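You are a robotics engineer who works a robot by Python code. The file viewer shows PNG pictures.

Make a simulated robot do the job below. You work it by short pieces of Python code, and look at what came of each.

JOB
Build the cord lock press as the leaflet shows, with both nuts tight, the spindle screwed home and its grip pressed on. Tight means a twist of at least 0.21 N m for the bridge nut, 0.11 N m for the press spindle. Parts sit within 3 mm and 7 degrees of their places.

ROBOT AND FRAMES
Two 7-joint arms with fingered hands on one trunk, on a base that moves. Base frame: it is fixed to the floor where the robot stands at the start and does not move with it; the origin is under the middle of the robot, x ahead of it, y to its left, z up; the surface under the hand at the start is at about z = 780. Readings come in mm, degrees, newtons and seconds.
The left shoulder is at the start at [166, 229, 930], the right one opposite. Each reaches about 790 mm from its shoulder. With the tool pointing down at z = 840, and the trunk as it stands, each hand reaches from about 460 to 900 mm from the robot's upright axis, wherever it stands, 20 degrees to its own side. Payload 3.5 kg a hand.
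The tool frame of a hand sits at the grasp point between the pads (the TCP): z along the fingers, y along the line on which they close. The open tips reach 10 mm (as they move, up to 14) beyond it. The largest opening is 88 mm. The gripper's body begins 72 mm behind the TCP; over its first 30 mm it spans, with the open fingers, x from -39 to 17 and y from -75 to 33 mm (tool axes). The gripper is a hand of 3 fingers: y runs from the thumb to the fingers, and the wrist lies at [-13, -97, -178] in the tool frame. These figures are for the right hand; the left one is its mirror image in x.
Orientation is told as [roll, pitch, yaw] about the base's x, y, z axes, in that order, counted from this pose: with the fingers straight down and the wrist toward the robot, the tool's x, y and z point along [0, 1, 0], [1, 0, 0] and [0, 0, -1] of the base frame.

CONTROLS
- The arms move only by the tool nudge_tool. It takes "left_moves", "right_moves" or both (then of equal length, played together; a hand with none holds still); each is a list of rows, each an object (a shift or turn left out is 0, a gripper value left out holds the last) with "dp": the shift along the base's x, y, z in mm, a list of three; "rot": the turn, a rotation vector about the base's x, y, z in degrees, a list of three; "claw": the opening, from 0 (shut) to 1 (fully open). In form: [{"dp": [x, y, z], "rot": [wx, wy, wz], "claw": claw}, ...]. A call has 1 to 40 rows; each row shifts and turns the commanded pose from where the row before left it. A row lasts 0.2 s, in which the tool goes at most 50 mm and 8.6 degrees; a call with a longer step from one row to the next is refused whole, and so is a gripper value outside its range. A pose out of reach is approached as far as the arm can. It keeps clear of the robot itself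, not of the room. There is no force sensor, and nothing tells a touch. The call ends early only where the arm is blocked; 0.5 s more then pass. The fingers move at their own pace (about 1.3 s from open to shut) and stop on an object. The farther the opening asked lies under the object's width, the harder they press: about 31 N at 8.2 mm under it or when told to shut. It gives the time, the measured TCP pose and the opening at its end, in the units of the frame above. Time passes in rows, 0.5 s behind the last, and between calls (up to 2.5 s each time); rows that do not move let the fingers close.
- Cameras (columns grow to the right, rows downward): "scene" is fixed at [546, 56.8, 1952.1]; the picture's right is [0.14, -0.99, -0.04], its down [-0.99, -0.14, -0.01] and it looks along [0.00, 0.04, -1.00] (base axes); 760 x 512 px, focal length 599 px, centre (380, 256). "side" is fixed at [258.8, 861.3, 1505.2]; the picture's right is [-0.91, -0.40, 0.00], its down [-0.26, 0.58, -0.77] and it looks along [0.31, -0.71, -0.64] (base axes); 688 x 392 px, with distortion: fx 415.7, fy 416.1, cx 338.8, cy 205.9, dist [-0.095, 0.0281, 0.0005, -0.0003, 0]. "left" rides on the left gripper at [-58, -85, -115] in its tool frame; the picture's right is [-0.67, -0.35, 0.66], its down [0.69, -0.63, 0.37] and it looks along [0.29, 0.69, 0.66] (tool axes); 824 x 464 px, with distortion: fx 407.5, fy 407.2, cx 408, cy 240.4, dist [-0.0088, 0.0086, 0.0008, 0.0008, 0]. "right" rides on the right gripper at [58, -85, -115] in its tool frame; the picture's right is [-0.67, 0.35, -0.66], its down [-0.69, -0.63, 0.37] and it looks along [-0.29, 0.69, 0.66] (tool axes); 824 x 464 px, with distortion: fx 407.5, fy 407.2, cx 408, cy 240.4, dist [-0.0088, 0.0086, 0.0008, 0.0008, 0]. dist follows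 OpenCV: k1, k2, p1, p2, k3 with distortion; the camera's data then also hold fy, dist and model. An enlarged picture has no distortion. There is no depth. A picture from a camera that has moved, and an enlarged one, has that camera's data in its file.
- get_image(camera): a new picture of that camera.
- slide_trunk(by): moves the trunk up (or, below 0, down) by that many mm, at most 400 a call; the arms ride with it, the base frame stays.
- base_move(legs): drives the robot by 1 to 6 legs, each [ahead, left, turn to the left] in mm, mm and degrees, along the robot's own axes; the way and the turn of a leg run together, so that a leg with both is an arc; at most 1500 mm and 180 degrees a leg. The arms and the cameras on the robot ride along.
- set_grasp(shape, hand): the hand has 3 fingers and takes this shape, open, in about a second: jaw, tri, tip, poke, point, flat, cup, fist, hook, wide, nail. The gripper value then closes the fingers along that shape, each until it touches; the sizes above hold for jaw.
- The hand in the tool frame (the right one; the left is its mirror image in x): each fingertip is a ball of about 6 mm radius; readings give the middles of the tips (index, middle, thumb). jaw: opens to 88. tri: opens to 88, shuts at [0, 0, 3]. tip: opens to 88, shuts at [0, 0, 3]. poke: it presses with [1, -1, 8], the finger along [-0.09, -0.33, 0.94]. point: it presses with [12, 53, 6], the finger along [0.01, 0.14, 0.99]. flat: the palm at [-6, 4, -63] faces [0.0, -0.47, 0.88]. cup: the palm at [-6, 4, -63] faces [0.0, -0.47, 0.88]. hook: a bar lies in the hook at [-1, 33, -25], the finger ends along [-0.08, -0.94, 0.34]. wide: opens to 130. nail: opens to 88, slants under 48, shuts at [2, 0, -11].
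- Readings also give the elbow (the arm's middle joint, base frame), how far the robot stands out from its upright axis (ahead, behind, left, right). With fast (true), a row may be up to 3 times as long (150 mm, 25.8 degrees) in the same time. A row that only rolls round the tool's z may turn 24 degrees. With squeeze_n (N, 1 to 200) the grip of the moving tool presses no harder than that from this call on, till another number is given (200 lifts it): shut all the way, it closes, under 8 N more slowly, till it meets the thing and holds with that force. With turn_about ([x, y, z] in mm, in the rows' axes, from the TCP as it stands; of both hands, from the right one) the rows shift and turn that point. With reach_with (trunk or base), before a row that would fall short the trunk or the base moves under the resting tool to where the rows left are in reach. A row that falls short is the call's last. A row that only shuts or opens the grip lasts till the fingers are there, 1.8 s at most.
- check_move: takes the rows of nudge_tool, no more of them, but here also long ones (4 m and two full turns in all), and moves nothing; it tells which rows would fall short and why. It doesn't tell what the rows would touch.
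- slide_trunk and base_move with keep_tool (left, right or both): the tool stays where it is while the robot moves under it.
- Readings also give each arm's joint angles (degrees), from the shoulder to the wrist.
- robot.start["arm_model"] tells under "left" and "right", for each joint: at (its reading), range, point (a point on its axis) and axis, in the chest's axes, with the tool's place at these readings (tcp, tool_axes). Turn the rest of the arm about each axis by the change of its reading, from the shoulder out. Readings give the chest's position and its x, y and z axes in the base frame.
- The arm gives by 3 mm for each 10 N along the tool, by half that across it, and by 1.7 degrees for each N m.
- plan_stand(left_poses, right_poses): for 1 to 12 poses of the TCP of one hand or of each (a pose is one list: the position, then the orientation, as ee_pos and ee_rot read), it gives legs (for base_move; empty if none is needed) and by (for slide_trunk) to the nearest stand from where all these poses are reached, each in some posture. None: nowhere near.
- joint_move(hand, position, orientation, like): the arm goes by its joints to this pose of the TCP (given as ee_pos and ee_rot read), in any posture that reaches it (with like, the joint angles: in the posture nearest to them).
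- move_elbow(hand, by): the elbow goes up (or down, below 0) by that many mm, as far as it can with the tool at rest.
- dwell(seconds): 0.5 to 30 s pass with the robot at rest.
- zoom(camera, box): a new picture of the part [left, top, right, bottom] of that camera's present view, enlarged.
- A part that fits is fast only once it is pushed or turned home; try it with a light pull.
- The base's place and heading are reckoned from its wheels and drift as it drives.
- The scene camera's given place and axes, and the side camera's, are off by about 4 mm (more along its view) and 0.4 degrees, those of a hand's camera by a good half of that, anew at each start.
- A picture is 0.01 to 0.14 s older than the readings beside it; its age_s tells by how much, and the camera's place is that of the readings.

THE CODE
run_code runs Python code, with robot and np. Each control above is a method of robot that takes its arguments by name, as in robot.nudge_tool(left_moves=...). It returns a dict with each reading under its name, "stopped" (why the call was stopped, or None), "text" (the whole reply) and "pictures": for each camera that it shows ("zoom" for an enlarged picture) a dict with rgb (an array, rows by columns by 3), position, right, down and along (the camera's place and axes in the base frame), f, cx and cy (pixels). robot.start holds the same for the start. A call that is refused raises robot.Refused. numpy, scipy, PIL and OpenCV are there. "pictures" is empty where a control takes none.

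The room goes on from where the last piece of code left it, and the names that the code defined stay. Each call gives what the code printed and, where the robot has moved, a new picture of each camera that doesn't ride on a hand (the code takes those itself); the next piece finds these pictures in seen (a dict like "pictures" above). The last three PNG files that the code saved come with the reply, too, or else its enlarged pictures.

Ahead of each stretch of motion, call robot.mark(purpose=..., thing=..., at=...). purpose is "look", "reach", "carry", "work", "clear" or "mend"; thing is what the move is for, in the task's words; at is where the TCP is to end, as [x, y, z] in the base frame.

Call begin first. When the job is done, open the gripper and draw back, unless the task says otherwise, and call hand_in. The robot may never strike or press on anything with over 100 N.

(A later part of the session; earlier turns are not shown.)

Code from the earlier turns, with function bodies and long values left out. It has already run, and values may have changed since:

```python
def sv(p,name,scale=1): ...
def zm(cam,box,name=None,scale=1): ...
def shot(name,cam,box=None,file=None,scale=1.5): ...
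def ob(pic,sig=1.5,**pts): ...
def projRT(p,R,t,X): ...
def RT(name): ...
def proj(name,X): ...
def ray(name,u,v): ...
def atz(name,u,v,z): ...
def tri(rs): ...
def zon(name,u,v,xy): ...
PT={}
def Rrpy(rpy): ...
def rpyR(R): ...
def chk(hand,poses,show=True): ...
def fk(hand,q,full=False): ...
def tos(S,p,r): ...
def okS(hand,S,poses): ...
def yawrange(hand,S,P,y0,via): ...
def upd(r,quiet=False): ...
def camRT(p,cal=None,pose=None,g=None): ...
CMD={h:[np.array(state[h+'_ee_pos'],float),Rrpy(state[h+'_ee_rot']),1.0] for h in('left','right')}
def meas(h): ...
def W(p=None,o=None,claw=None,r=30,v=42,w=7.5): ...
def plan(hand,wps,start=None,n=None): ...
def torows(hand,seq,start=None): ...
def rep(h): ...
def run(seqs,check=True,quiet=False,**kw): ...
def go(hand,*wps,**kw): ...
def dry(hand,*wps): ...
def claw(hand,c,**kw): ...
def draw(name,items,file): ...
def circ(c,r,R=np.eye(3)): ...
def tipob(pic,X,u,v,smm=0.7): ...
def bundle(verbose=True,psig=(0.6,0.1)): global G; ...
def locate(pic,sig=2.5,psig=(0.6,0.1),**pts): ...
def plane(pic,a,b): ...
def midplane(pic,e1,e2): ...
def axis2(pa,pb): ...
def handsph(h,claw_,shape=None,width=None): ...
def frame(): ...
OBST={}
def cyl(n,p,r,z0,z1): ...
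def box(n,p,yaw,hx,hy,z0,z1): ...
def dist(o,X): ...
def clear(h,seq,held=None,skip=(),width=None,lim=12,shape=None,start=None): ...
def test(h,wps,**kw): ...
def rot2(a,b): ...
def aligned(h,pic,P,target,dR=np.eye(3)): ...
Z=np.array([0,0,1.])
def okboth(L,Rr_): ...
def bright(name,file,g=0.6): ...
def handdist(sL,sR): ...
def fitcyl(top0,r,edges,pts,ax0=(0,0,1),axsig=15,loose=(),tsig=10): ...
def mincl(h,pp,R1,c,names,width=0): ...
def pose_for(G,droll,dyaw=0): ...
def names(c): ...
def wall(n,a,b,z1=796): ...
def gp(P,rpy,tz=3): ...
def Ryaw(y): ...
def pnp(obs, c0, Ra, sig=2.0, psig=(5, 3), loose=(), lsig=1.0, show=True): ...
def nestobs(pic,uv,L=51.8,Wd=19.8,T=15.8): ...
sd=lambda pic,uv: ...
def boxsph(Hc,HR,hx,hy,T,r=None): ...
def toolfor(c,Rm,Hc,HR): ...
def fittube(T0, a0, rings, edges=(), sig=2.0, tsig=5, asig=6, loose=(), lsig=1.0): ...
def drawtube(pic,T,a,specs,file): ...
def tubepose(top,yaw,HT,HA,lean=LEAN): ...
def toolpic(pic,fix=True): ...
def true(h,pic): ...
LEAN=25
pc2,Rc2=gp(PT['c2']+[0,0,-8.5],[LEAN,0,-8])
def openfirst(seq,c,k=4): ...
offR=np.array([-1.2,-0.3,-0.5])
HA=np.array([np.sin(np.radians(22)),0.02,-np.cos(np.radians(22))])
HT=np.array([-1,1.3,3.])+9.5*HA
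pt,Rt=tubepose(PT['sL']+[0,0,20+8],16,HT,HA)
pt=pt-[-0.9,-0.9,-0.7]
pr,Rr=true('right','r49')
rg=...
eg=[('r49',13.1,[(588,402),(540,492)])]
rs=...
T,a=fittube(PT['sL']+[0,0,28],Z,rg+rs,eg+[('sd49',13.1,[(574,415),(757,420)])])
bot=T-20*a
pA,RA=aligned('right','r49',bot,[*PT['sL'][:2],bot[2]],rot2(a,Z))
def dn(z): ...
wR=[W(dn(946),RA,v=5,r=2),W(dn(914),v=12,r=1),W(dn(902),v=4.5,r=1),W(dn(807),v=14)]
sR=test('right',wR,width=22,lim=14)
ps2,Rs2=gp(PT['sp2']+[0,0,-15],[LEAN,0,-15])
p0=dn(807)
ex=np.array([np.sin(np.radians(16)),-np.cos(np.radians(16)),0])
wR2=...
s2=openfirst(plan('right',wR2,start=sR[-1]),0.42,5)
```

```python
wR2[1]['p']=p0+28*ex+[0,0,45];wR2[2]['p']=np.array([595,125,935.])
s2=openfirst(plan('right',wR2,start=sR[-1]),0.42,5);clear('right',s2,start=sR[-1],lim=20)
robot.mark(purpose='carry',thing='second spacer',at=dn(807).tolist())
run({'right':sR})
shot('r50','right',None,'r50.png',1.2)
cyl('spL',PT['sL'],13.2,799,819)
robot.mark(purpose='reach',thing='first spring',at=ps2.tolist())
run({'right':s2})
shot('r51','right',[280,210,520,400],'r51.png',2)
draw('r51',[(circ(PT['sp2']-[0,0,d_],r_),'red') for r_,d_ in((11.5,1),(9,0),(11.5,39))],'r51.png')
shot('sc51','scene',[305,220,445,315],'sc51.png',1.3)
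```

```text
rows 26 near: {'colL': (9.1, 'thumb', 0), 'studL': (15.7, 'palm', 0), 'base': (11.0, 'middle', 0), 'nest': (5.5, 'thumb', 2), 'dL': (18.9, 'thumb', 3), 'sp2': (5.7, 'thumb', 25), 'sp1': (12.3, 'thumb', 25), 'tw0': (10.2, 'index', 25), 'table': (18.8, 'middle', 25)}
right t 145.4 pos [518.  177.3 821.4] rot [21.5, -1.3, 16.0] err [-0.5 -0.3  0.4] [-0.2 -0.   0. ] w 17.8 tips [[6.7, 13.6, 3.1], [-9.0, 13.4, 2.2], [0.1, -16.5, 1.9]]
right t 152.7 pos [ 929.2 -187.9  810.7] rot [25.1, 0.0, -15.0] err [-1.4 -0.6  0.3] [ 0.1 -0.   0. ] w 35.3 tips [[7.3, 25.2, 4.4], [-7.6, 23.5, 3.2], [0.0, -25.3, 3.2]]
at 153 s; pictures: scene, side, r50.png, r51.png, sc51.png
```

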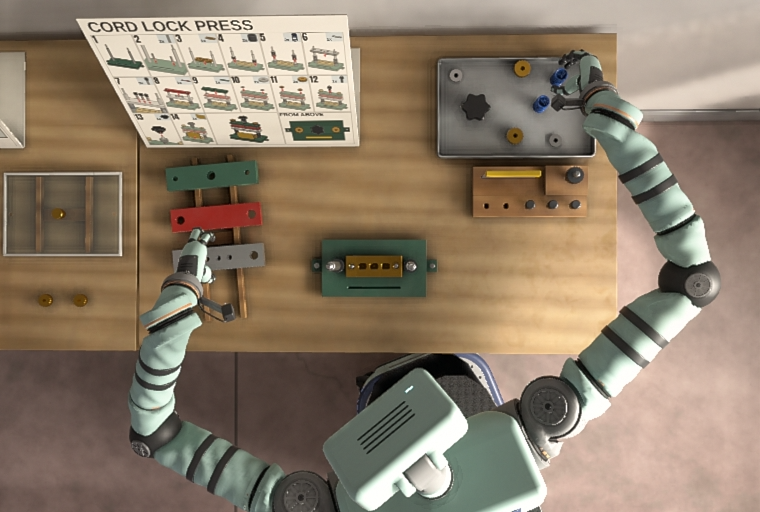

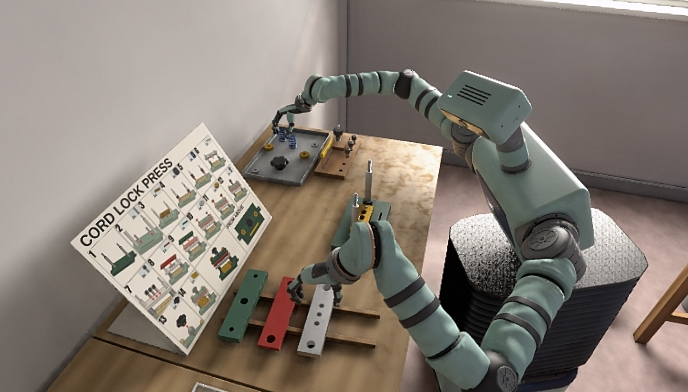

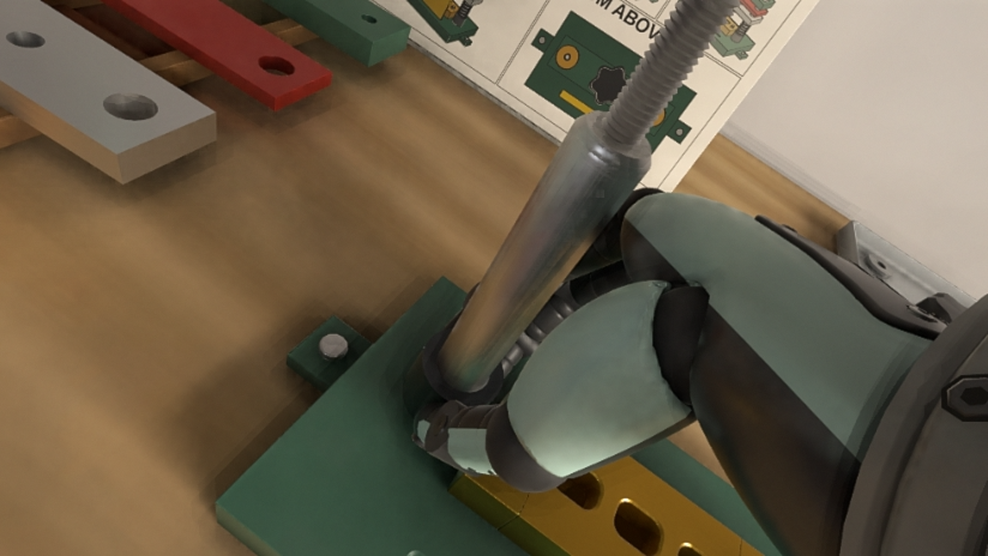

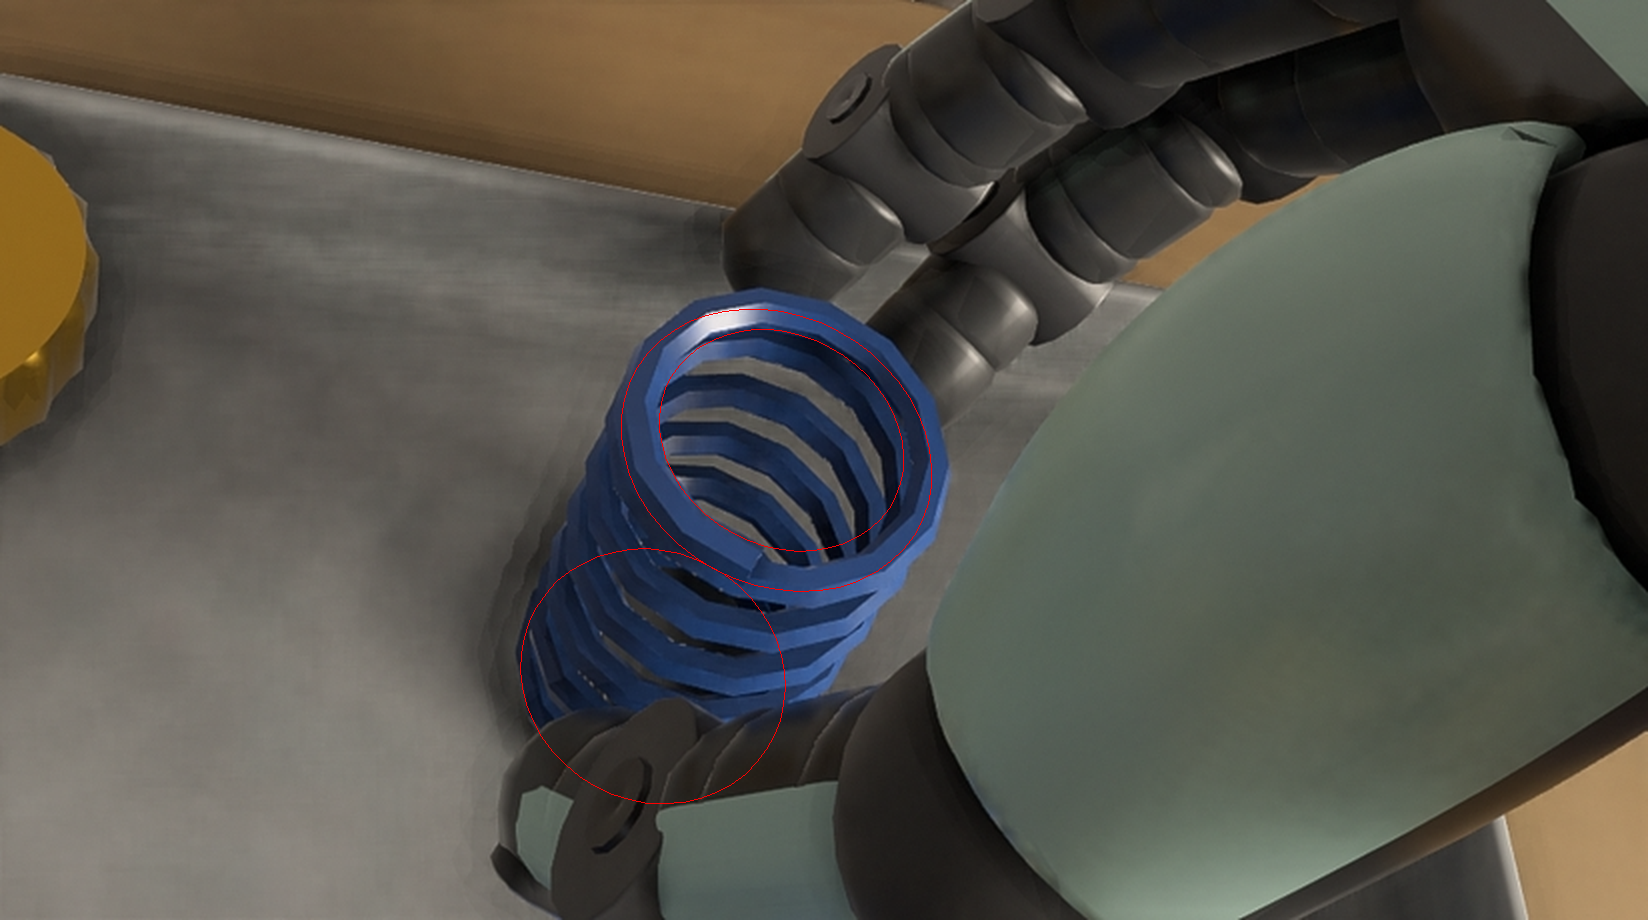

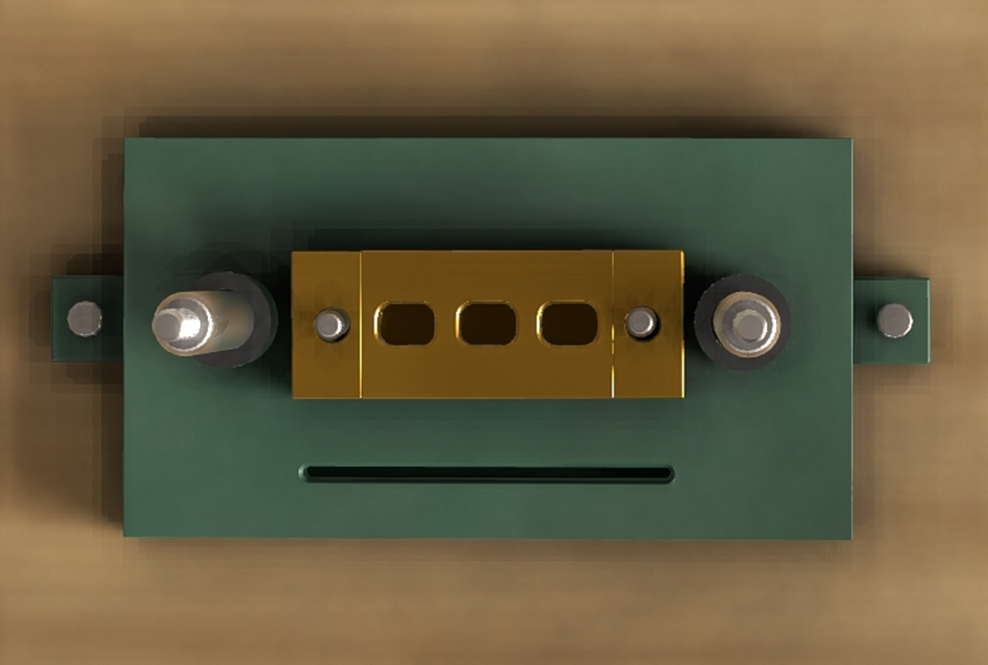

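```python
HA=np.array([np.sin(np.radians(23)),0.02,-np.cos(np.radians(23))]);HT=np.array([0,1.3,3.])+15*HA
pt,Rt=tubepose(PT['sR']+[0,0,39.5+8],35,HT,HA);pt=pt-[-1,-0.7,-0.6]
del OBST['sp2']
p0=CMD['right'][0]
wR=[W(p0+[0,0,55],v=16,r=20),W([810,-120,945],r=60),W([620,10,1000],Rt,r=50),W(pt+[10,-4,8],r=10,v=30),W(pt,v=10)]
sR=test('right',wR,held=[(HT-HA*d_,12) for d_ in(10,30)],width=20,lim=25)
robot.mark(purpose='reach',thing='first spring',at=ps2.tolist())
claw('right',0.0,squeeze_n=8)
shot('r52','right',[280,210,520,400],'r52.png',1.3)
sR=plan('right',wR)
robot.mark(purpose='carry',thing='first spring',at=pt.tolist())
run({'right':sR})
shot('r53','right',[280,210,520,400],'r53.png',2)
shot('r53f','right',None,'r53f.png',2)
shot('sd53','side',[345,128,400,182],'sd53.png',2)
```

```text
rows 20 near: {'table': (3.3, 'held', 0), 'sp1': (12.4, 'thumb', 0), 'tw0': (11.3, 'index', 0), 'studR': (6.5, 'held', 19)}
every row is in reach
right t 154.2 pos [ 929.5 -188.1  810.8] rot [25.1, 0.1, -15.0] err [-1.1 -0.8  0.4] [ 0.1  0.1 -0. ] w 15.5 tips [[8.1, 11.9, 4.4], [-7.1, 14.3, 2.5], [-0.1, -17.7, 1.8]]
right t 159.3 pos [537.1  41.8 977.8] rot [22.8, -1.1, 35.0] err [ 0.4  0.8 -1.4] [-0.2 -0.1  0. ] w 15.4 tips [[8.1, 11.9, 4.4], [-7.1, 14.3, 2.5], [-0.1, -17.7, 1.8]]
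at 159 s; pictures: scene, side, r53.png, r53f.png, sd53.png
```

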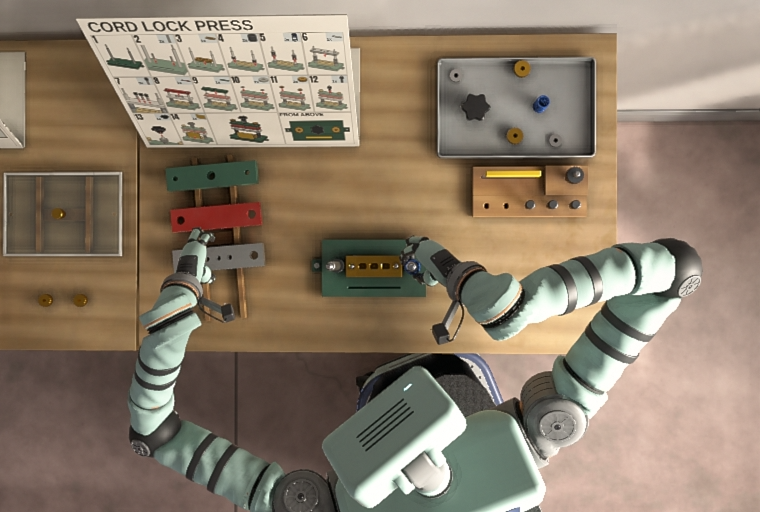

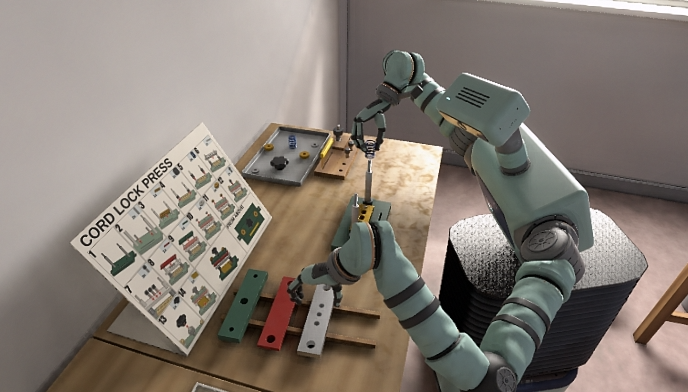

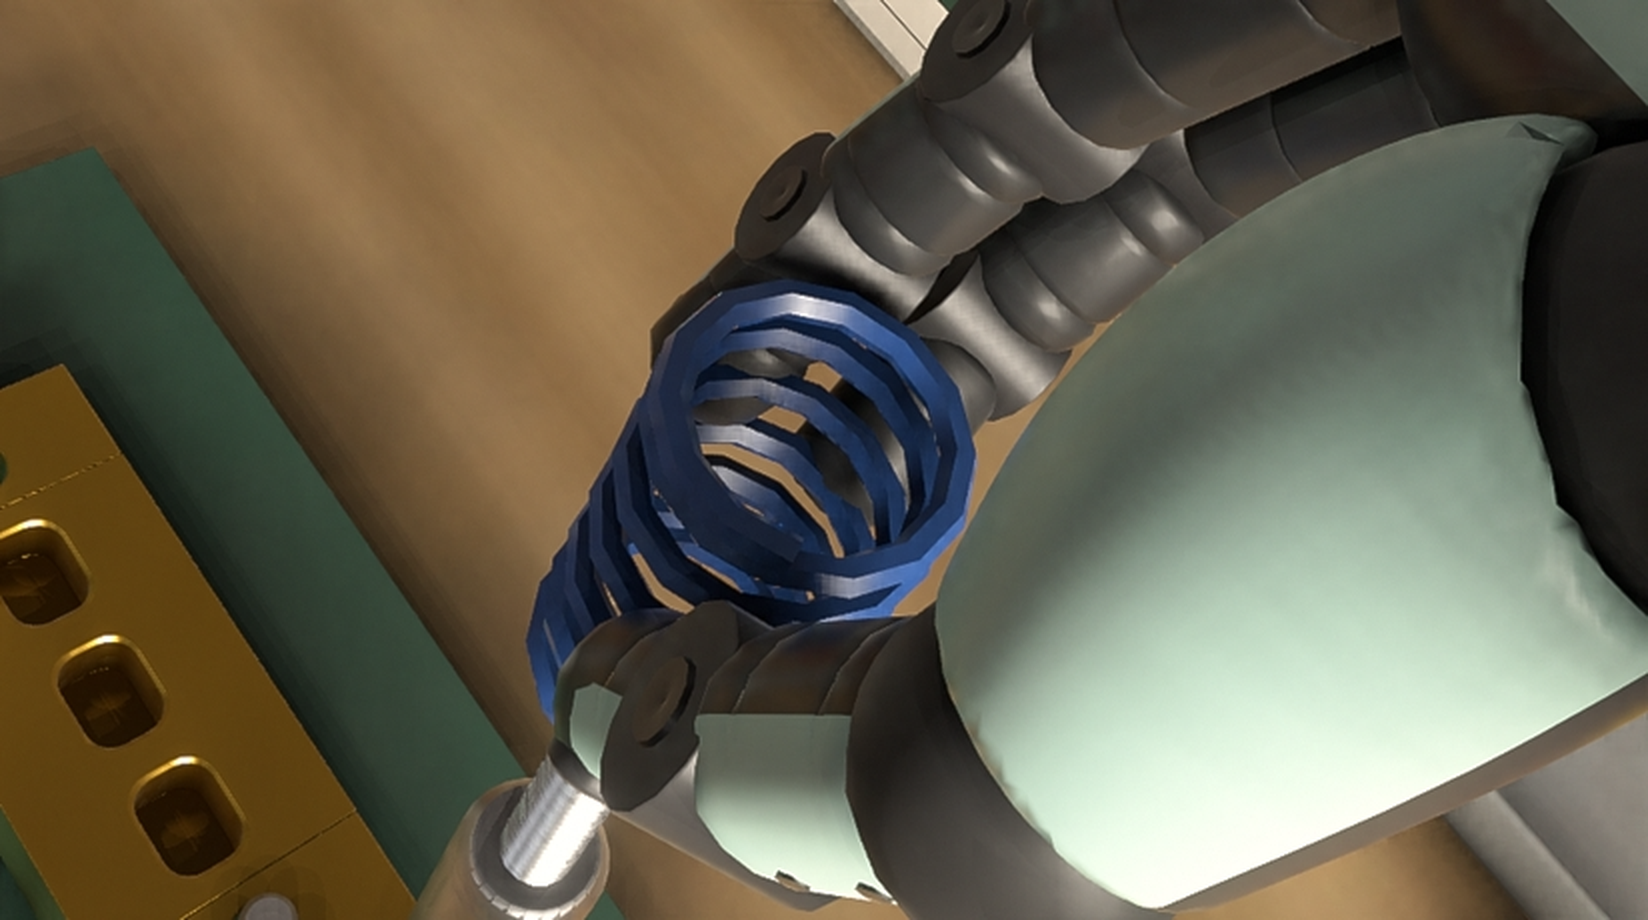

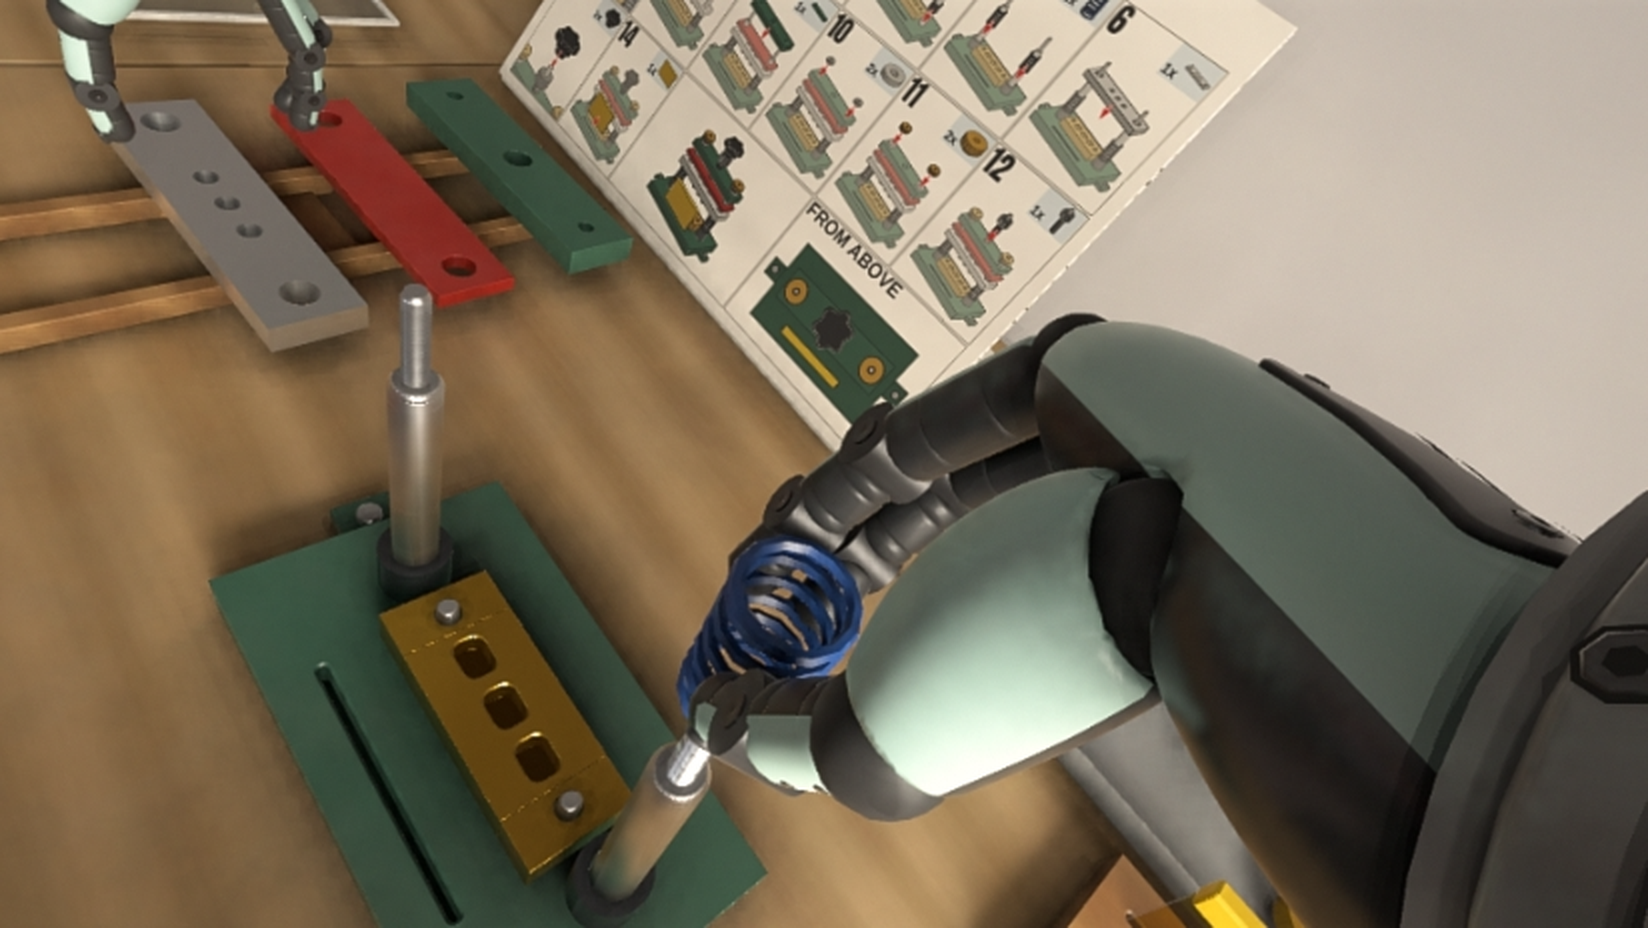

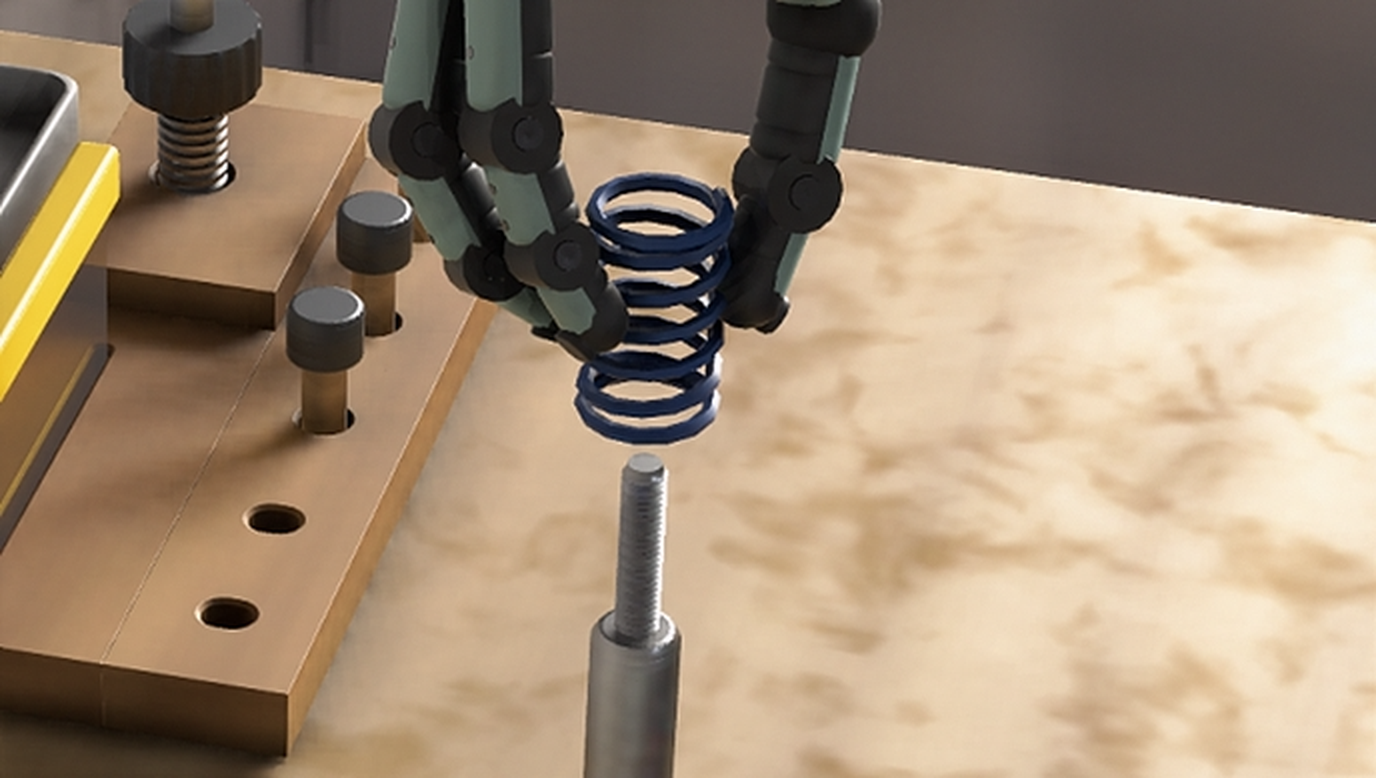

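```python
locate('r53f',2.0,(1.2,0.15),sL=(415,291),dL=(448,607),dR=(570,802),bNL=(209,581),bFL=(498,482),bFR=(768,873),SR=(299,292),GR=(586,227))
pr,Rr=true('right','r53');print(pr-CMD['right'][0])
rg=[('r53',12,1.2,[(655,370),(720,293),(790,281),(860,294),(935,352),(975,450),(965,525)]),('r53',12,38.3,[(527,645),(540,585),(538,705)])]
rs=[('sd53',12,1.2,[(587,215),(735,218),(660,175)]),('sd53',12,38.3,[(574,400),(719,403),(647,441)])]
T,a=fittube(PT['sR']+[0,0,48],Z,rg+rs,sig=3)
bot=T-39.5*a;print('bottom-axis',bot-PT['sR'])
shot('sc53','scene',[398,254,426,279],'sc53.png',1.3)
draw('sc53',[(circ(T-1.2*a,12),'red'),(circ(bot,9.3),'yellow'),(circ(PT['sR'],3),'cyan')],'a.png')
```

```text
locate [-0.2  -1.17  0.97] res [ 0.3  0.7  1.1 -0.4  0.  -0.9 -0.8  0.4 -0.2 -0.2 -0.2  0.5  0.1  0.2 -0.4 -0.3]
[ 0.24528404 -0.38046041 -0.41960763]
top [536.41  41.53 994.42] tilt xy [ 0.2 -0.8] sd [0.23 0.18 0.24] [0.4 0.6] res [ 1.   0.4 -0.   1.3  0.8 -0.2  2.  -0.3 -0.6  1.5  0.3  1.7 -0.7  1.   0.3  1.1] off []
bottom-axis [ 0.20577553  0.02442557 11.55962221]
at 159 s; pictures: sc53.png, a.png
```

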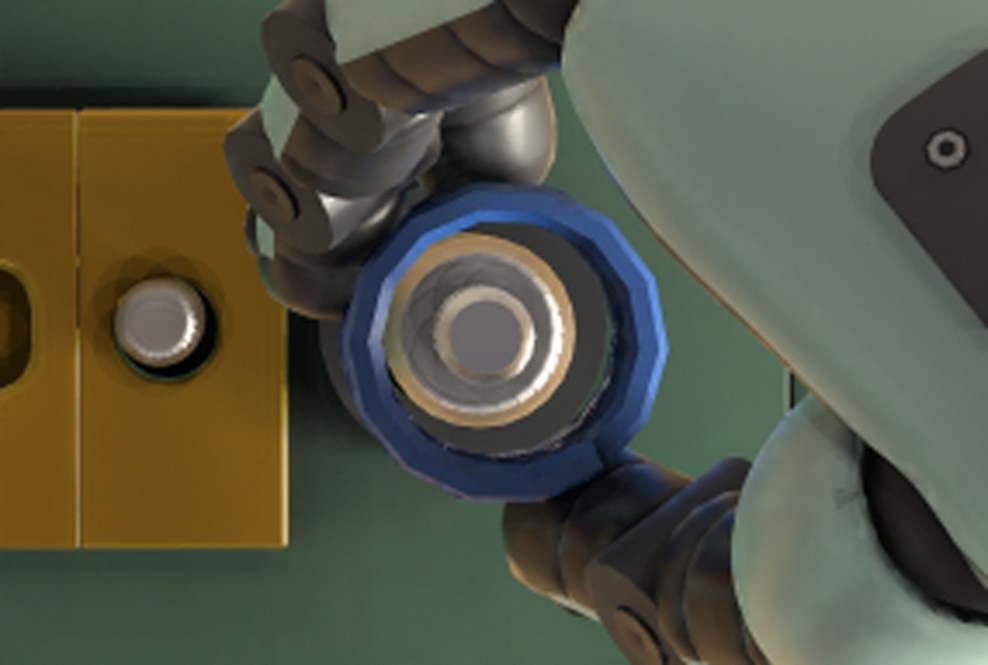

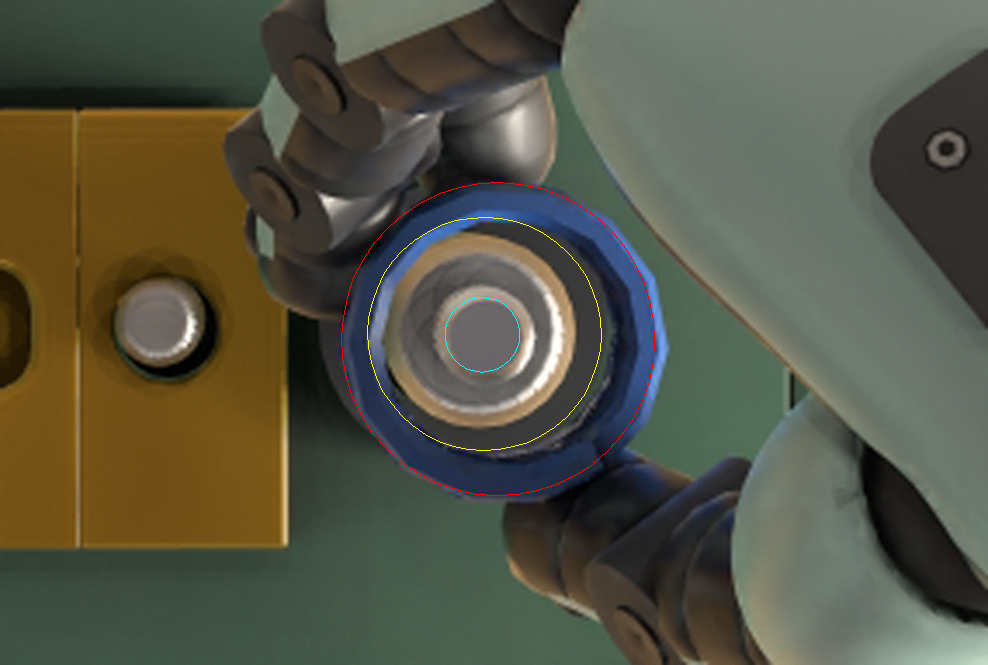

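```python
bot=bot+[-0.25,-0.5,0]
pA,RA=aligned('right','r53',bot,[*PT['sR'][:2],bot[2]],rot2(a,Z))
def dn(z): return pA+[0,0,z-bot[2]]
wR=[W(dn(940),RA,v=10,r=2),W(dn(914),v=12,r=1),W(dn(902),v=5,r=1),W(dn(821),v=14)]
sR=test('right',wR,width=20,lim=14)
ps1,Rs1=gp(PT['sp1']+[0,0,-15],[LEAN,0,0])
p0=dn(821);ex=np.array([np.sin(np.radians(35)),-np.cos(np.radians(35)),0])
cyl('spR',PT['sR'],13.2,799,858.5)
wR2=[W(p0+[0,0,1.5]+1*ex,claw=0.42,v=1.0,r=0),W(p0+36*ex+[0,0,14],v=18,r=15),W([640,-40,915],[24,0,25],r=50),W([780,-130,925],[LEAN,0,5],claw=0.43,r=50),W(ps1-offR+[0,0,60],Rs1,r=25,v=32),W(ps1-offR,v=12)]
s2=openfirst(plan('right',wR2,start=sR[-1]),0.42,5);clear('right',s2,start=sR[-1],lim=14)
robot.mark(purpose='carry',thing='first spring',at=dn(821).tolist())
run({'right':sR})
shot('r54','right',None,'r54.png',1.2)
robot.mark(purpose='reach',thing='second spring',at=ps1.tolist())
run({'right':s2})
shot('r55','right',[280,210,520,400],'r55.png',2)
draw('r55',[(circ(PT['sp1']-[0,0,d_],r_),'red') for r_,d_ in((12,1),(9,0),(12,39))],'r55.png')
shot('sd55','side',[335,175,400,235],'sd55.png',1.5)
```

```text
rows 14 near: {'studR': (5.2, 'thumb', 8), 'colR': (1.2, 'thumb', 13)}
every row is in reach
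rows 21 near: {'colR': (9.6, 'thumb', 0), 'studR': (13.7, 'palm', 0), 'spR': (4.4, 'thumb', 0), 'sp1': (5.6, 'thumb', 20)}
right t 162.5 pos [537.5  41.  845.5] rot [22.1, -0.6, 34.9] err [ 0.9 -0.8  0.2] [-0.3  0.1 -0.1] w 15.7 tips [[8.2, 11.1, 4.5], [-7.1, 14.3, 2.5], [-0.1, -17.7, 1.8]]
right t 168.3 pos [ 876.4 -162.2  811.1] rot [25.1, 0.1, -0.3] err [ 0.  -0.6  0.4] [ 0.1  0.1 -0.3] w 36.9 tips [[7.2, 24.9, 2.6], [-7.6, 24.4, 2.8], [-0.3, -25.1, 2.7]]
at 168 s; pictures: scene, side, r54.png, r55.png, sd55.png
```

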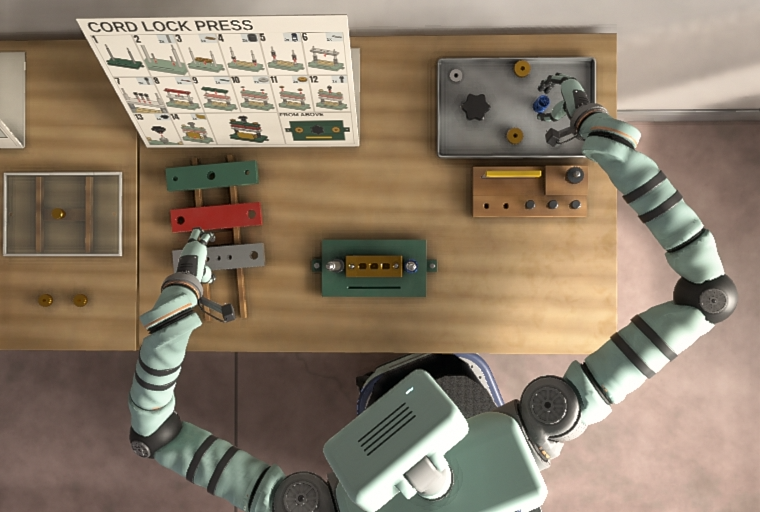

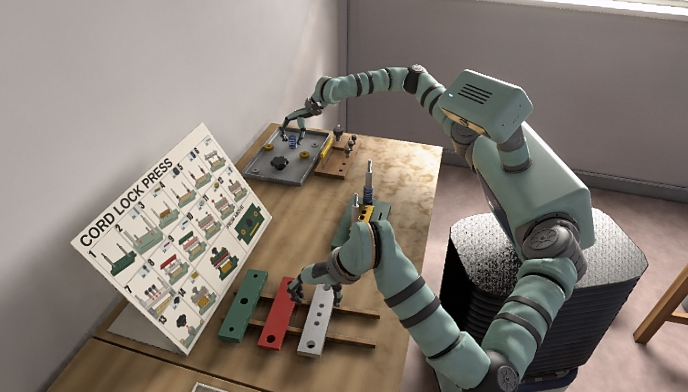

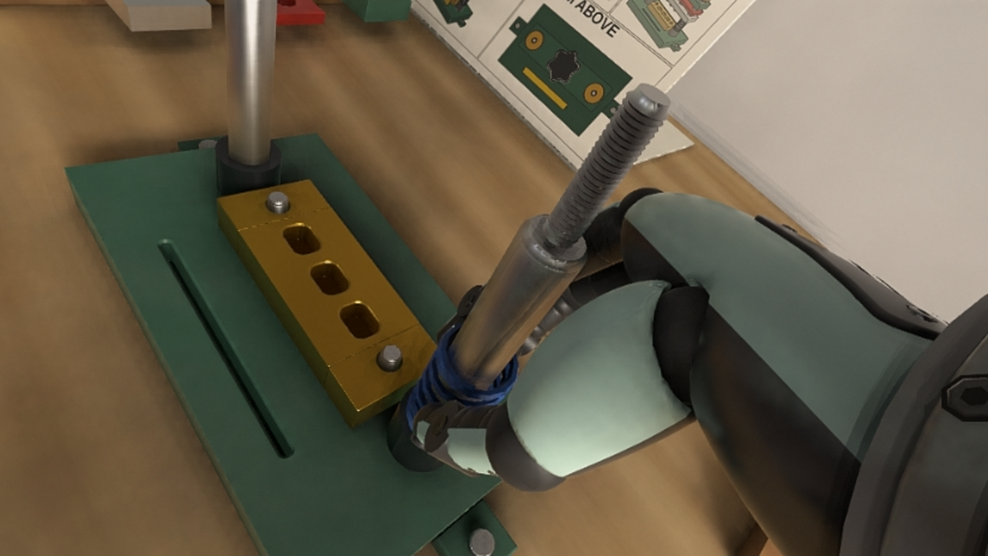

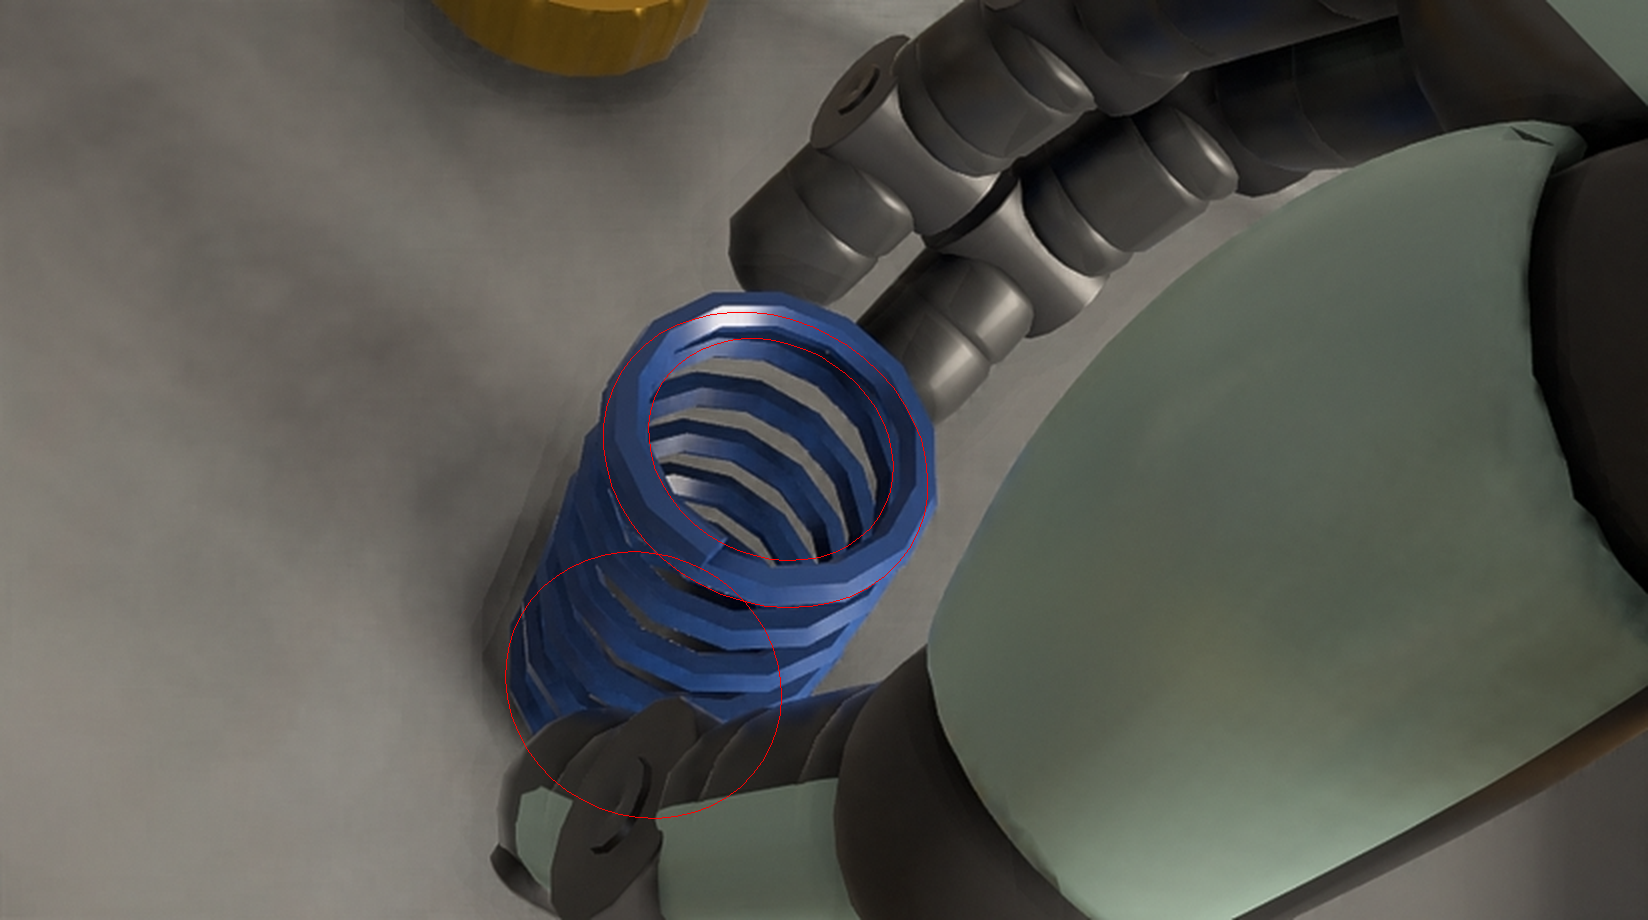

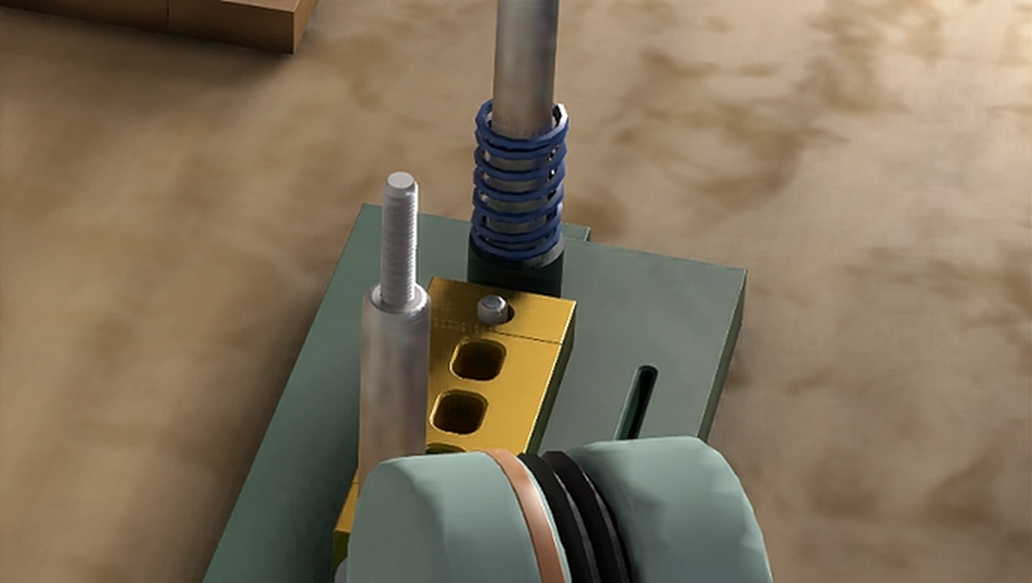

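```python
pr,Rr=true('right','r53');HA=Rr.T@a;HT=Rr.T@(bot+39.5*a-pr)+[0.3,0,0];print(HA,HT)
pt,Rt=tubepose(PT['sL']+[0,0,39.5+8],16,HT,HA);pt=pt-[-1.3,-0.4,-0.5]
del OBST['sp1']
p0=CMD['right'][0]
wR=[W(p0+[0,0,55],v=16,r=20),W([780,-70,945],r=60),W([610,125,1000],Rt,r=50),W(pt+[10,-4,8],r=10,v=30),W(pt,v=10)]
sR=test('right',wR,held=[(HT-HA*d_,12) for d_ in(10,30)],width=20,lim=25)
robot.mark(purpose='reach',thing='second spring',at=ps1.tolist())
claw('right',0.0,squeeze_n=8)
sR=plan('right',wR)
robot.mark(purpose='carry',thing='second spring',at=pt.tolist())
run({'right':sR})
shot('r56','right',[280,210,520,400],'r56.png',2)
shot('r56f','right',None,'r56f.png',2)
shot('sd56','side',[330,160,385,214],'sd56.png',2)
```

```text
[ 0.37545551  0.01395571 -0.92673534] [  7.05258779  -0.06960308 -14.13547029]
rows 20 near: {'table': (7.2, 'held', 0), 'studL': (6.3, 'held', 19)}
every row is in reach
right t 170.3 pos [ 876.1 -161.3  811.7] rot [25.1, 0.1, -0.3] err [-0.3  0.3  1. ] [ 0.1  0.1 -0.3] w 17.0 tips [[7.4, 15.9, 3.3], [-6.9, 14.8, 2.8], [-0.1, -13.5, 1.8]]
right t 175.4 pos [517.5 181.7 974.8] rot [21.9, -0.7, 15.9] err [-1.   1.7 -0.8] [-0.2  0.1 -0.1] w 17.1 tips [[7.4, 15.9, 3.3], [-6.5, 13.4, 3.2], [0.6, -14.2, 2.4]]
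at 175 s; pictures: scene, side, r56.png, r56f.png, sd56.png
```

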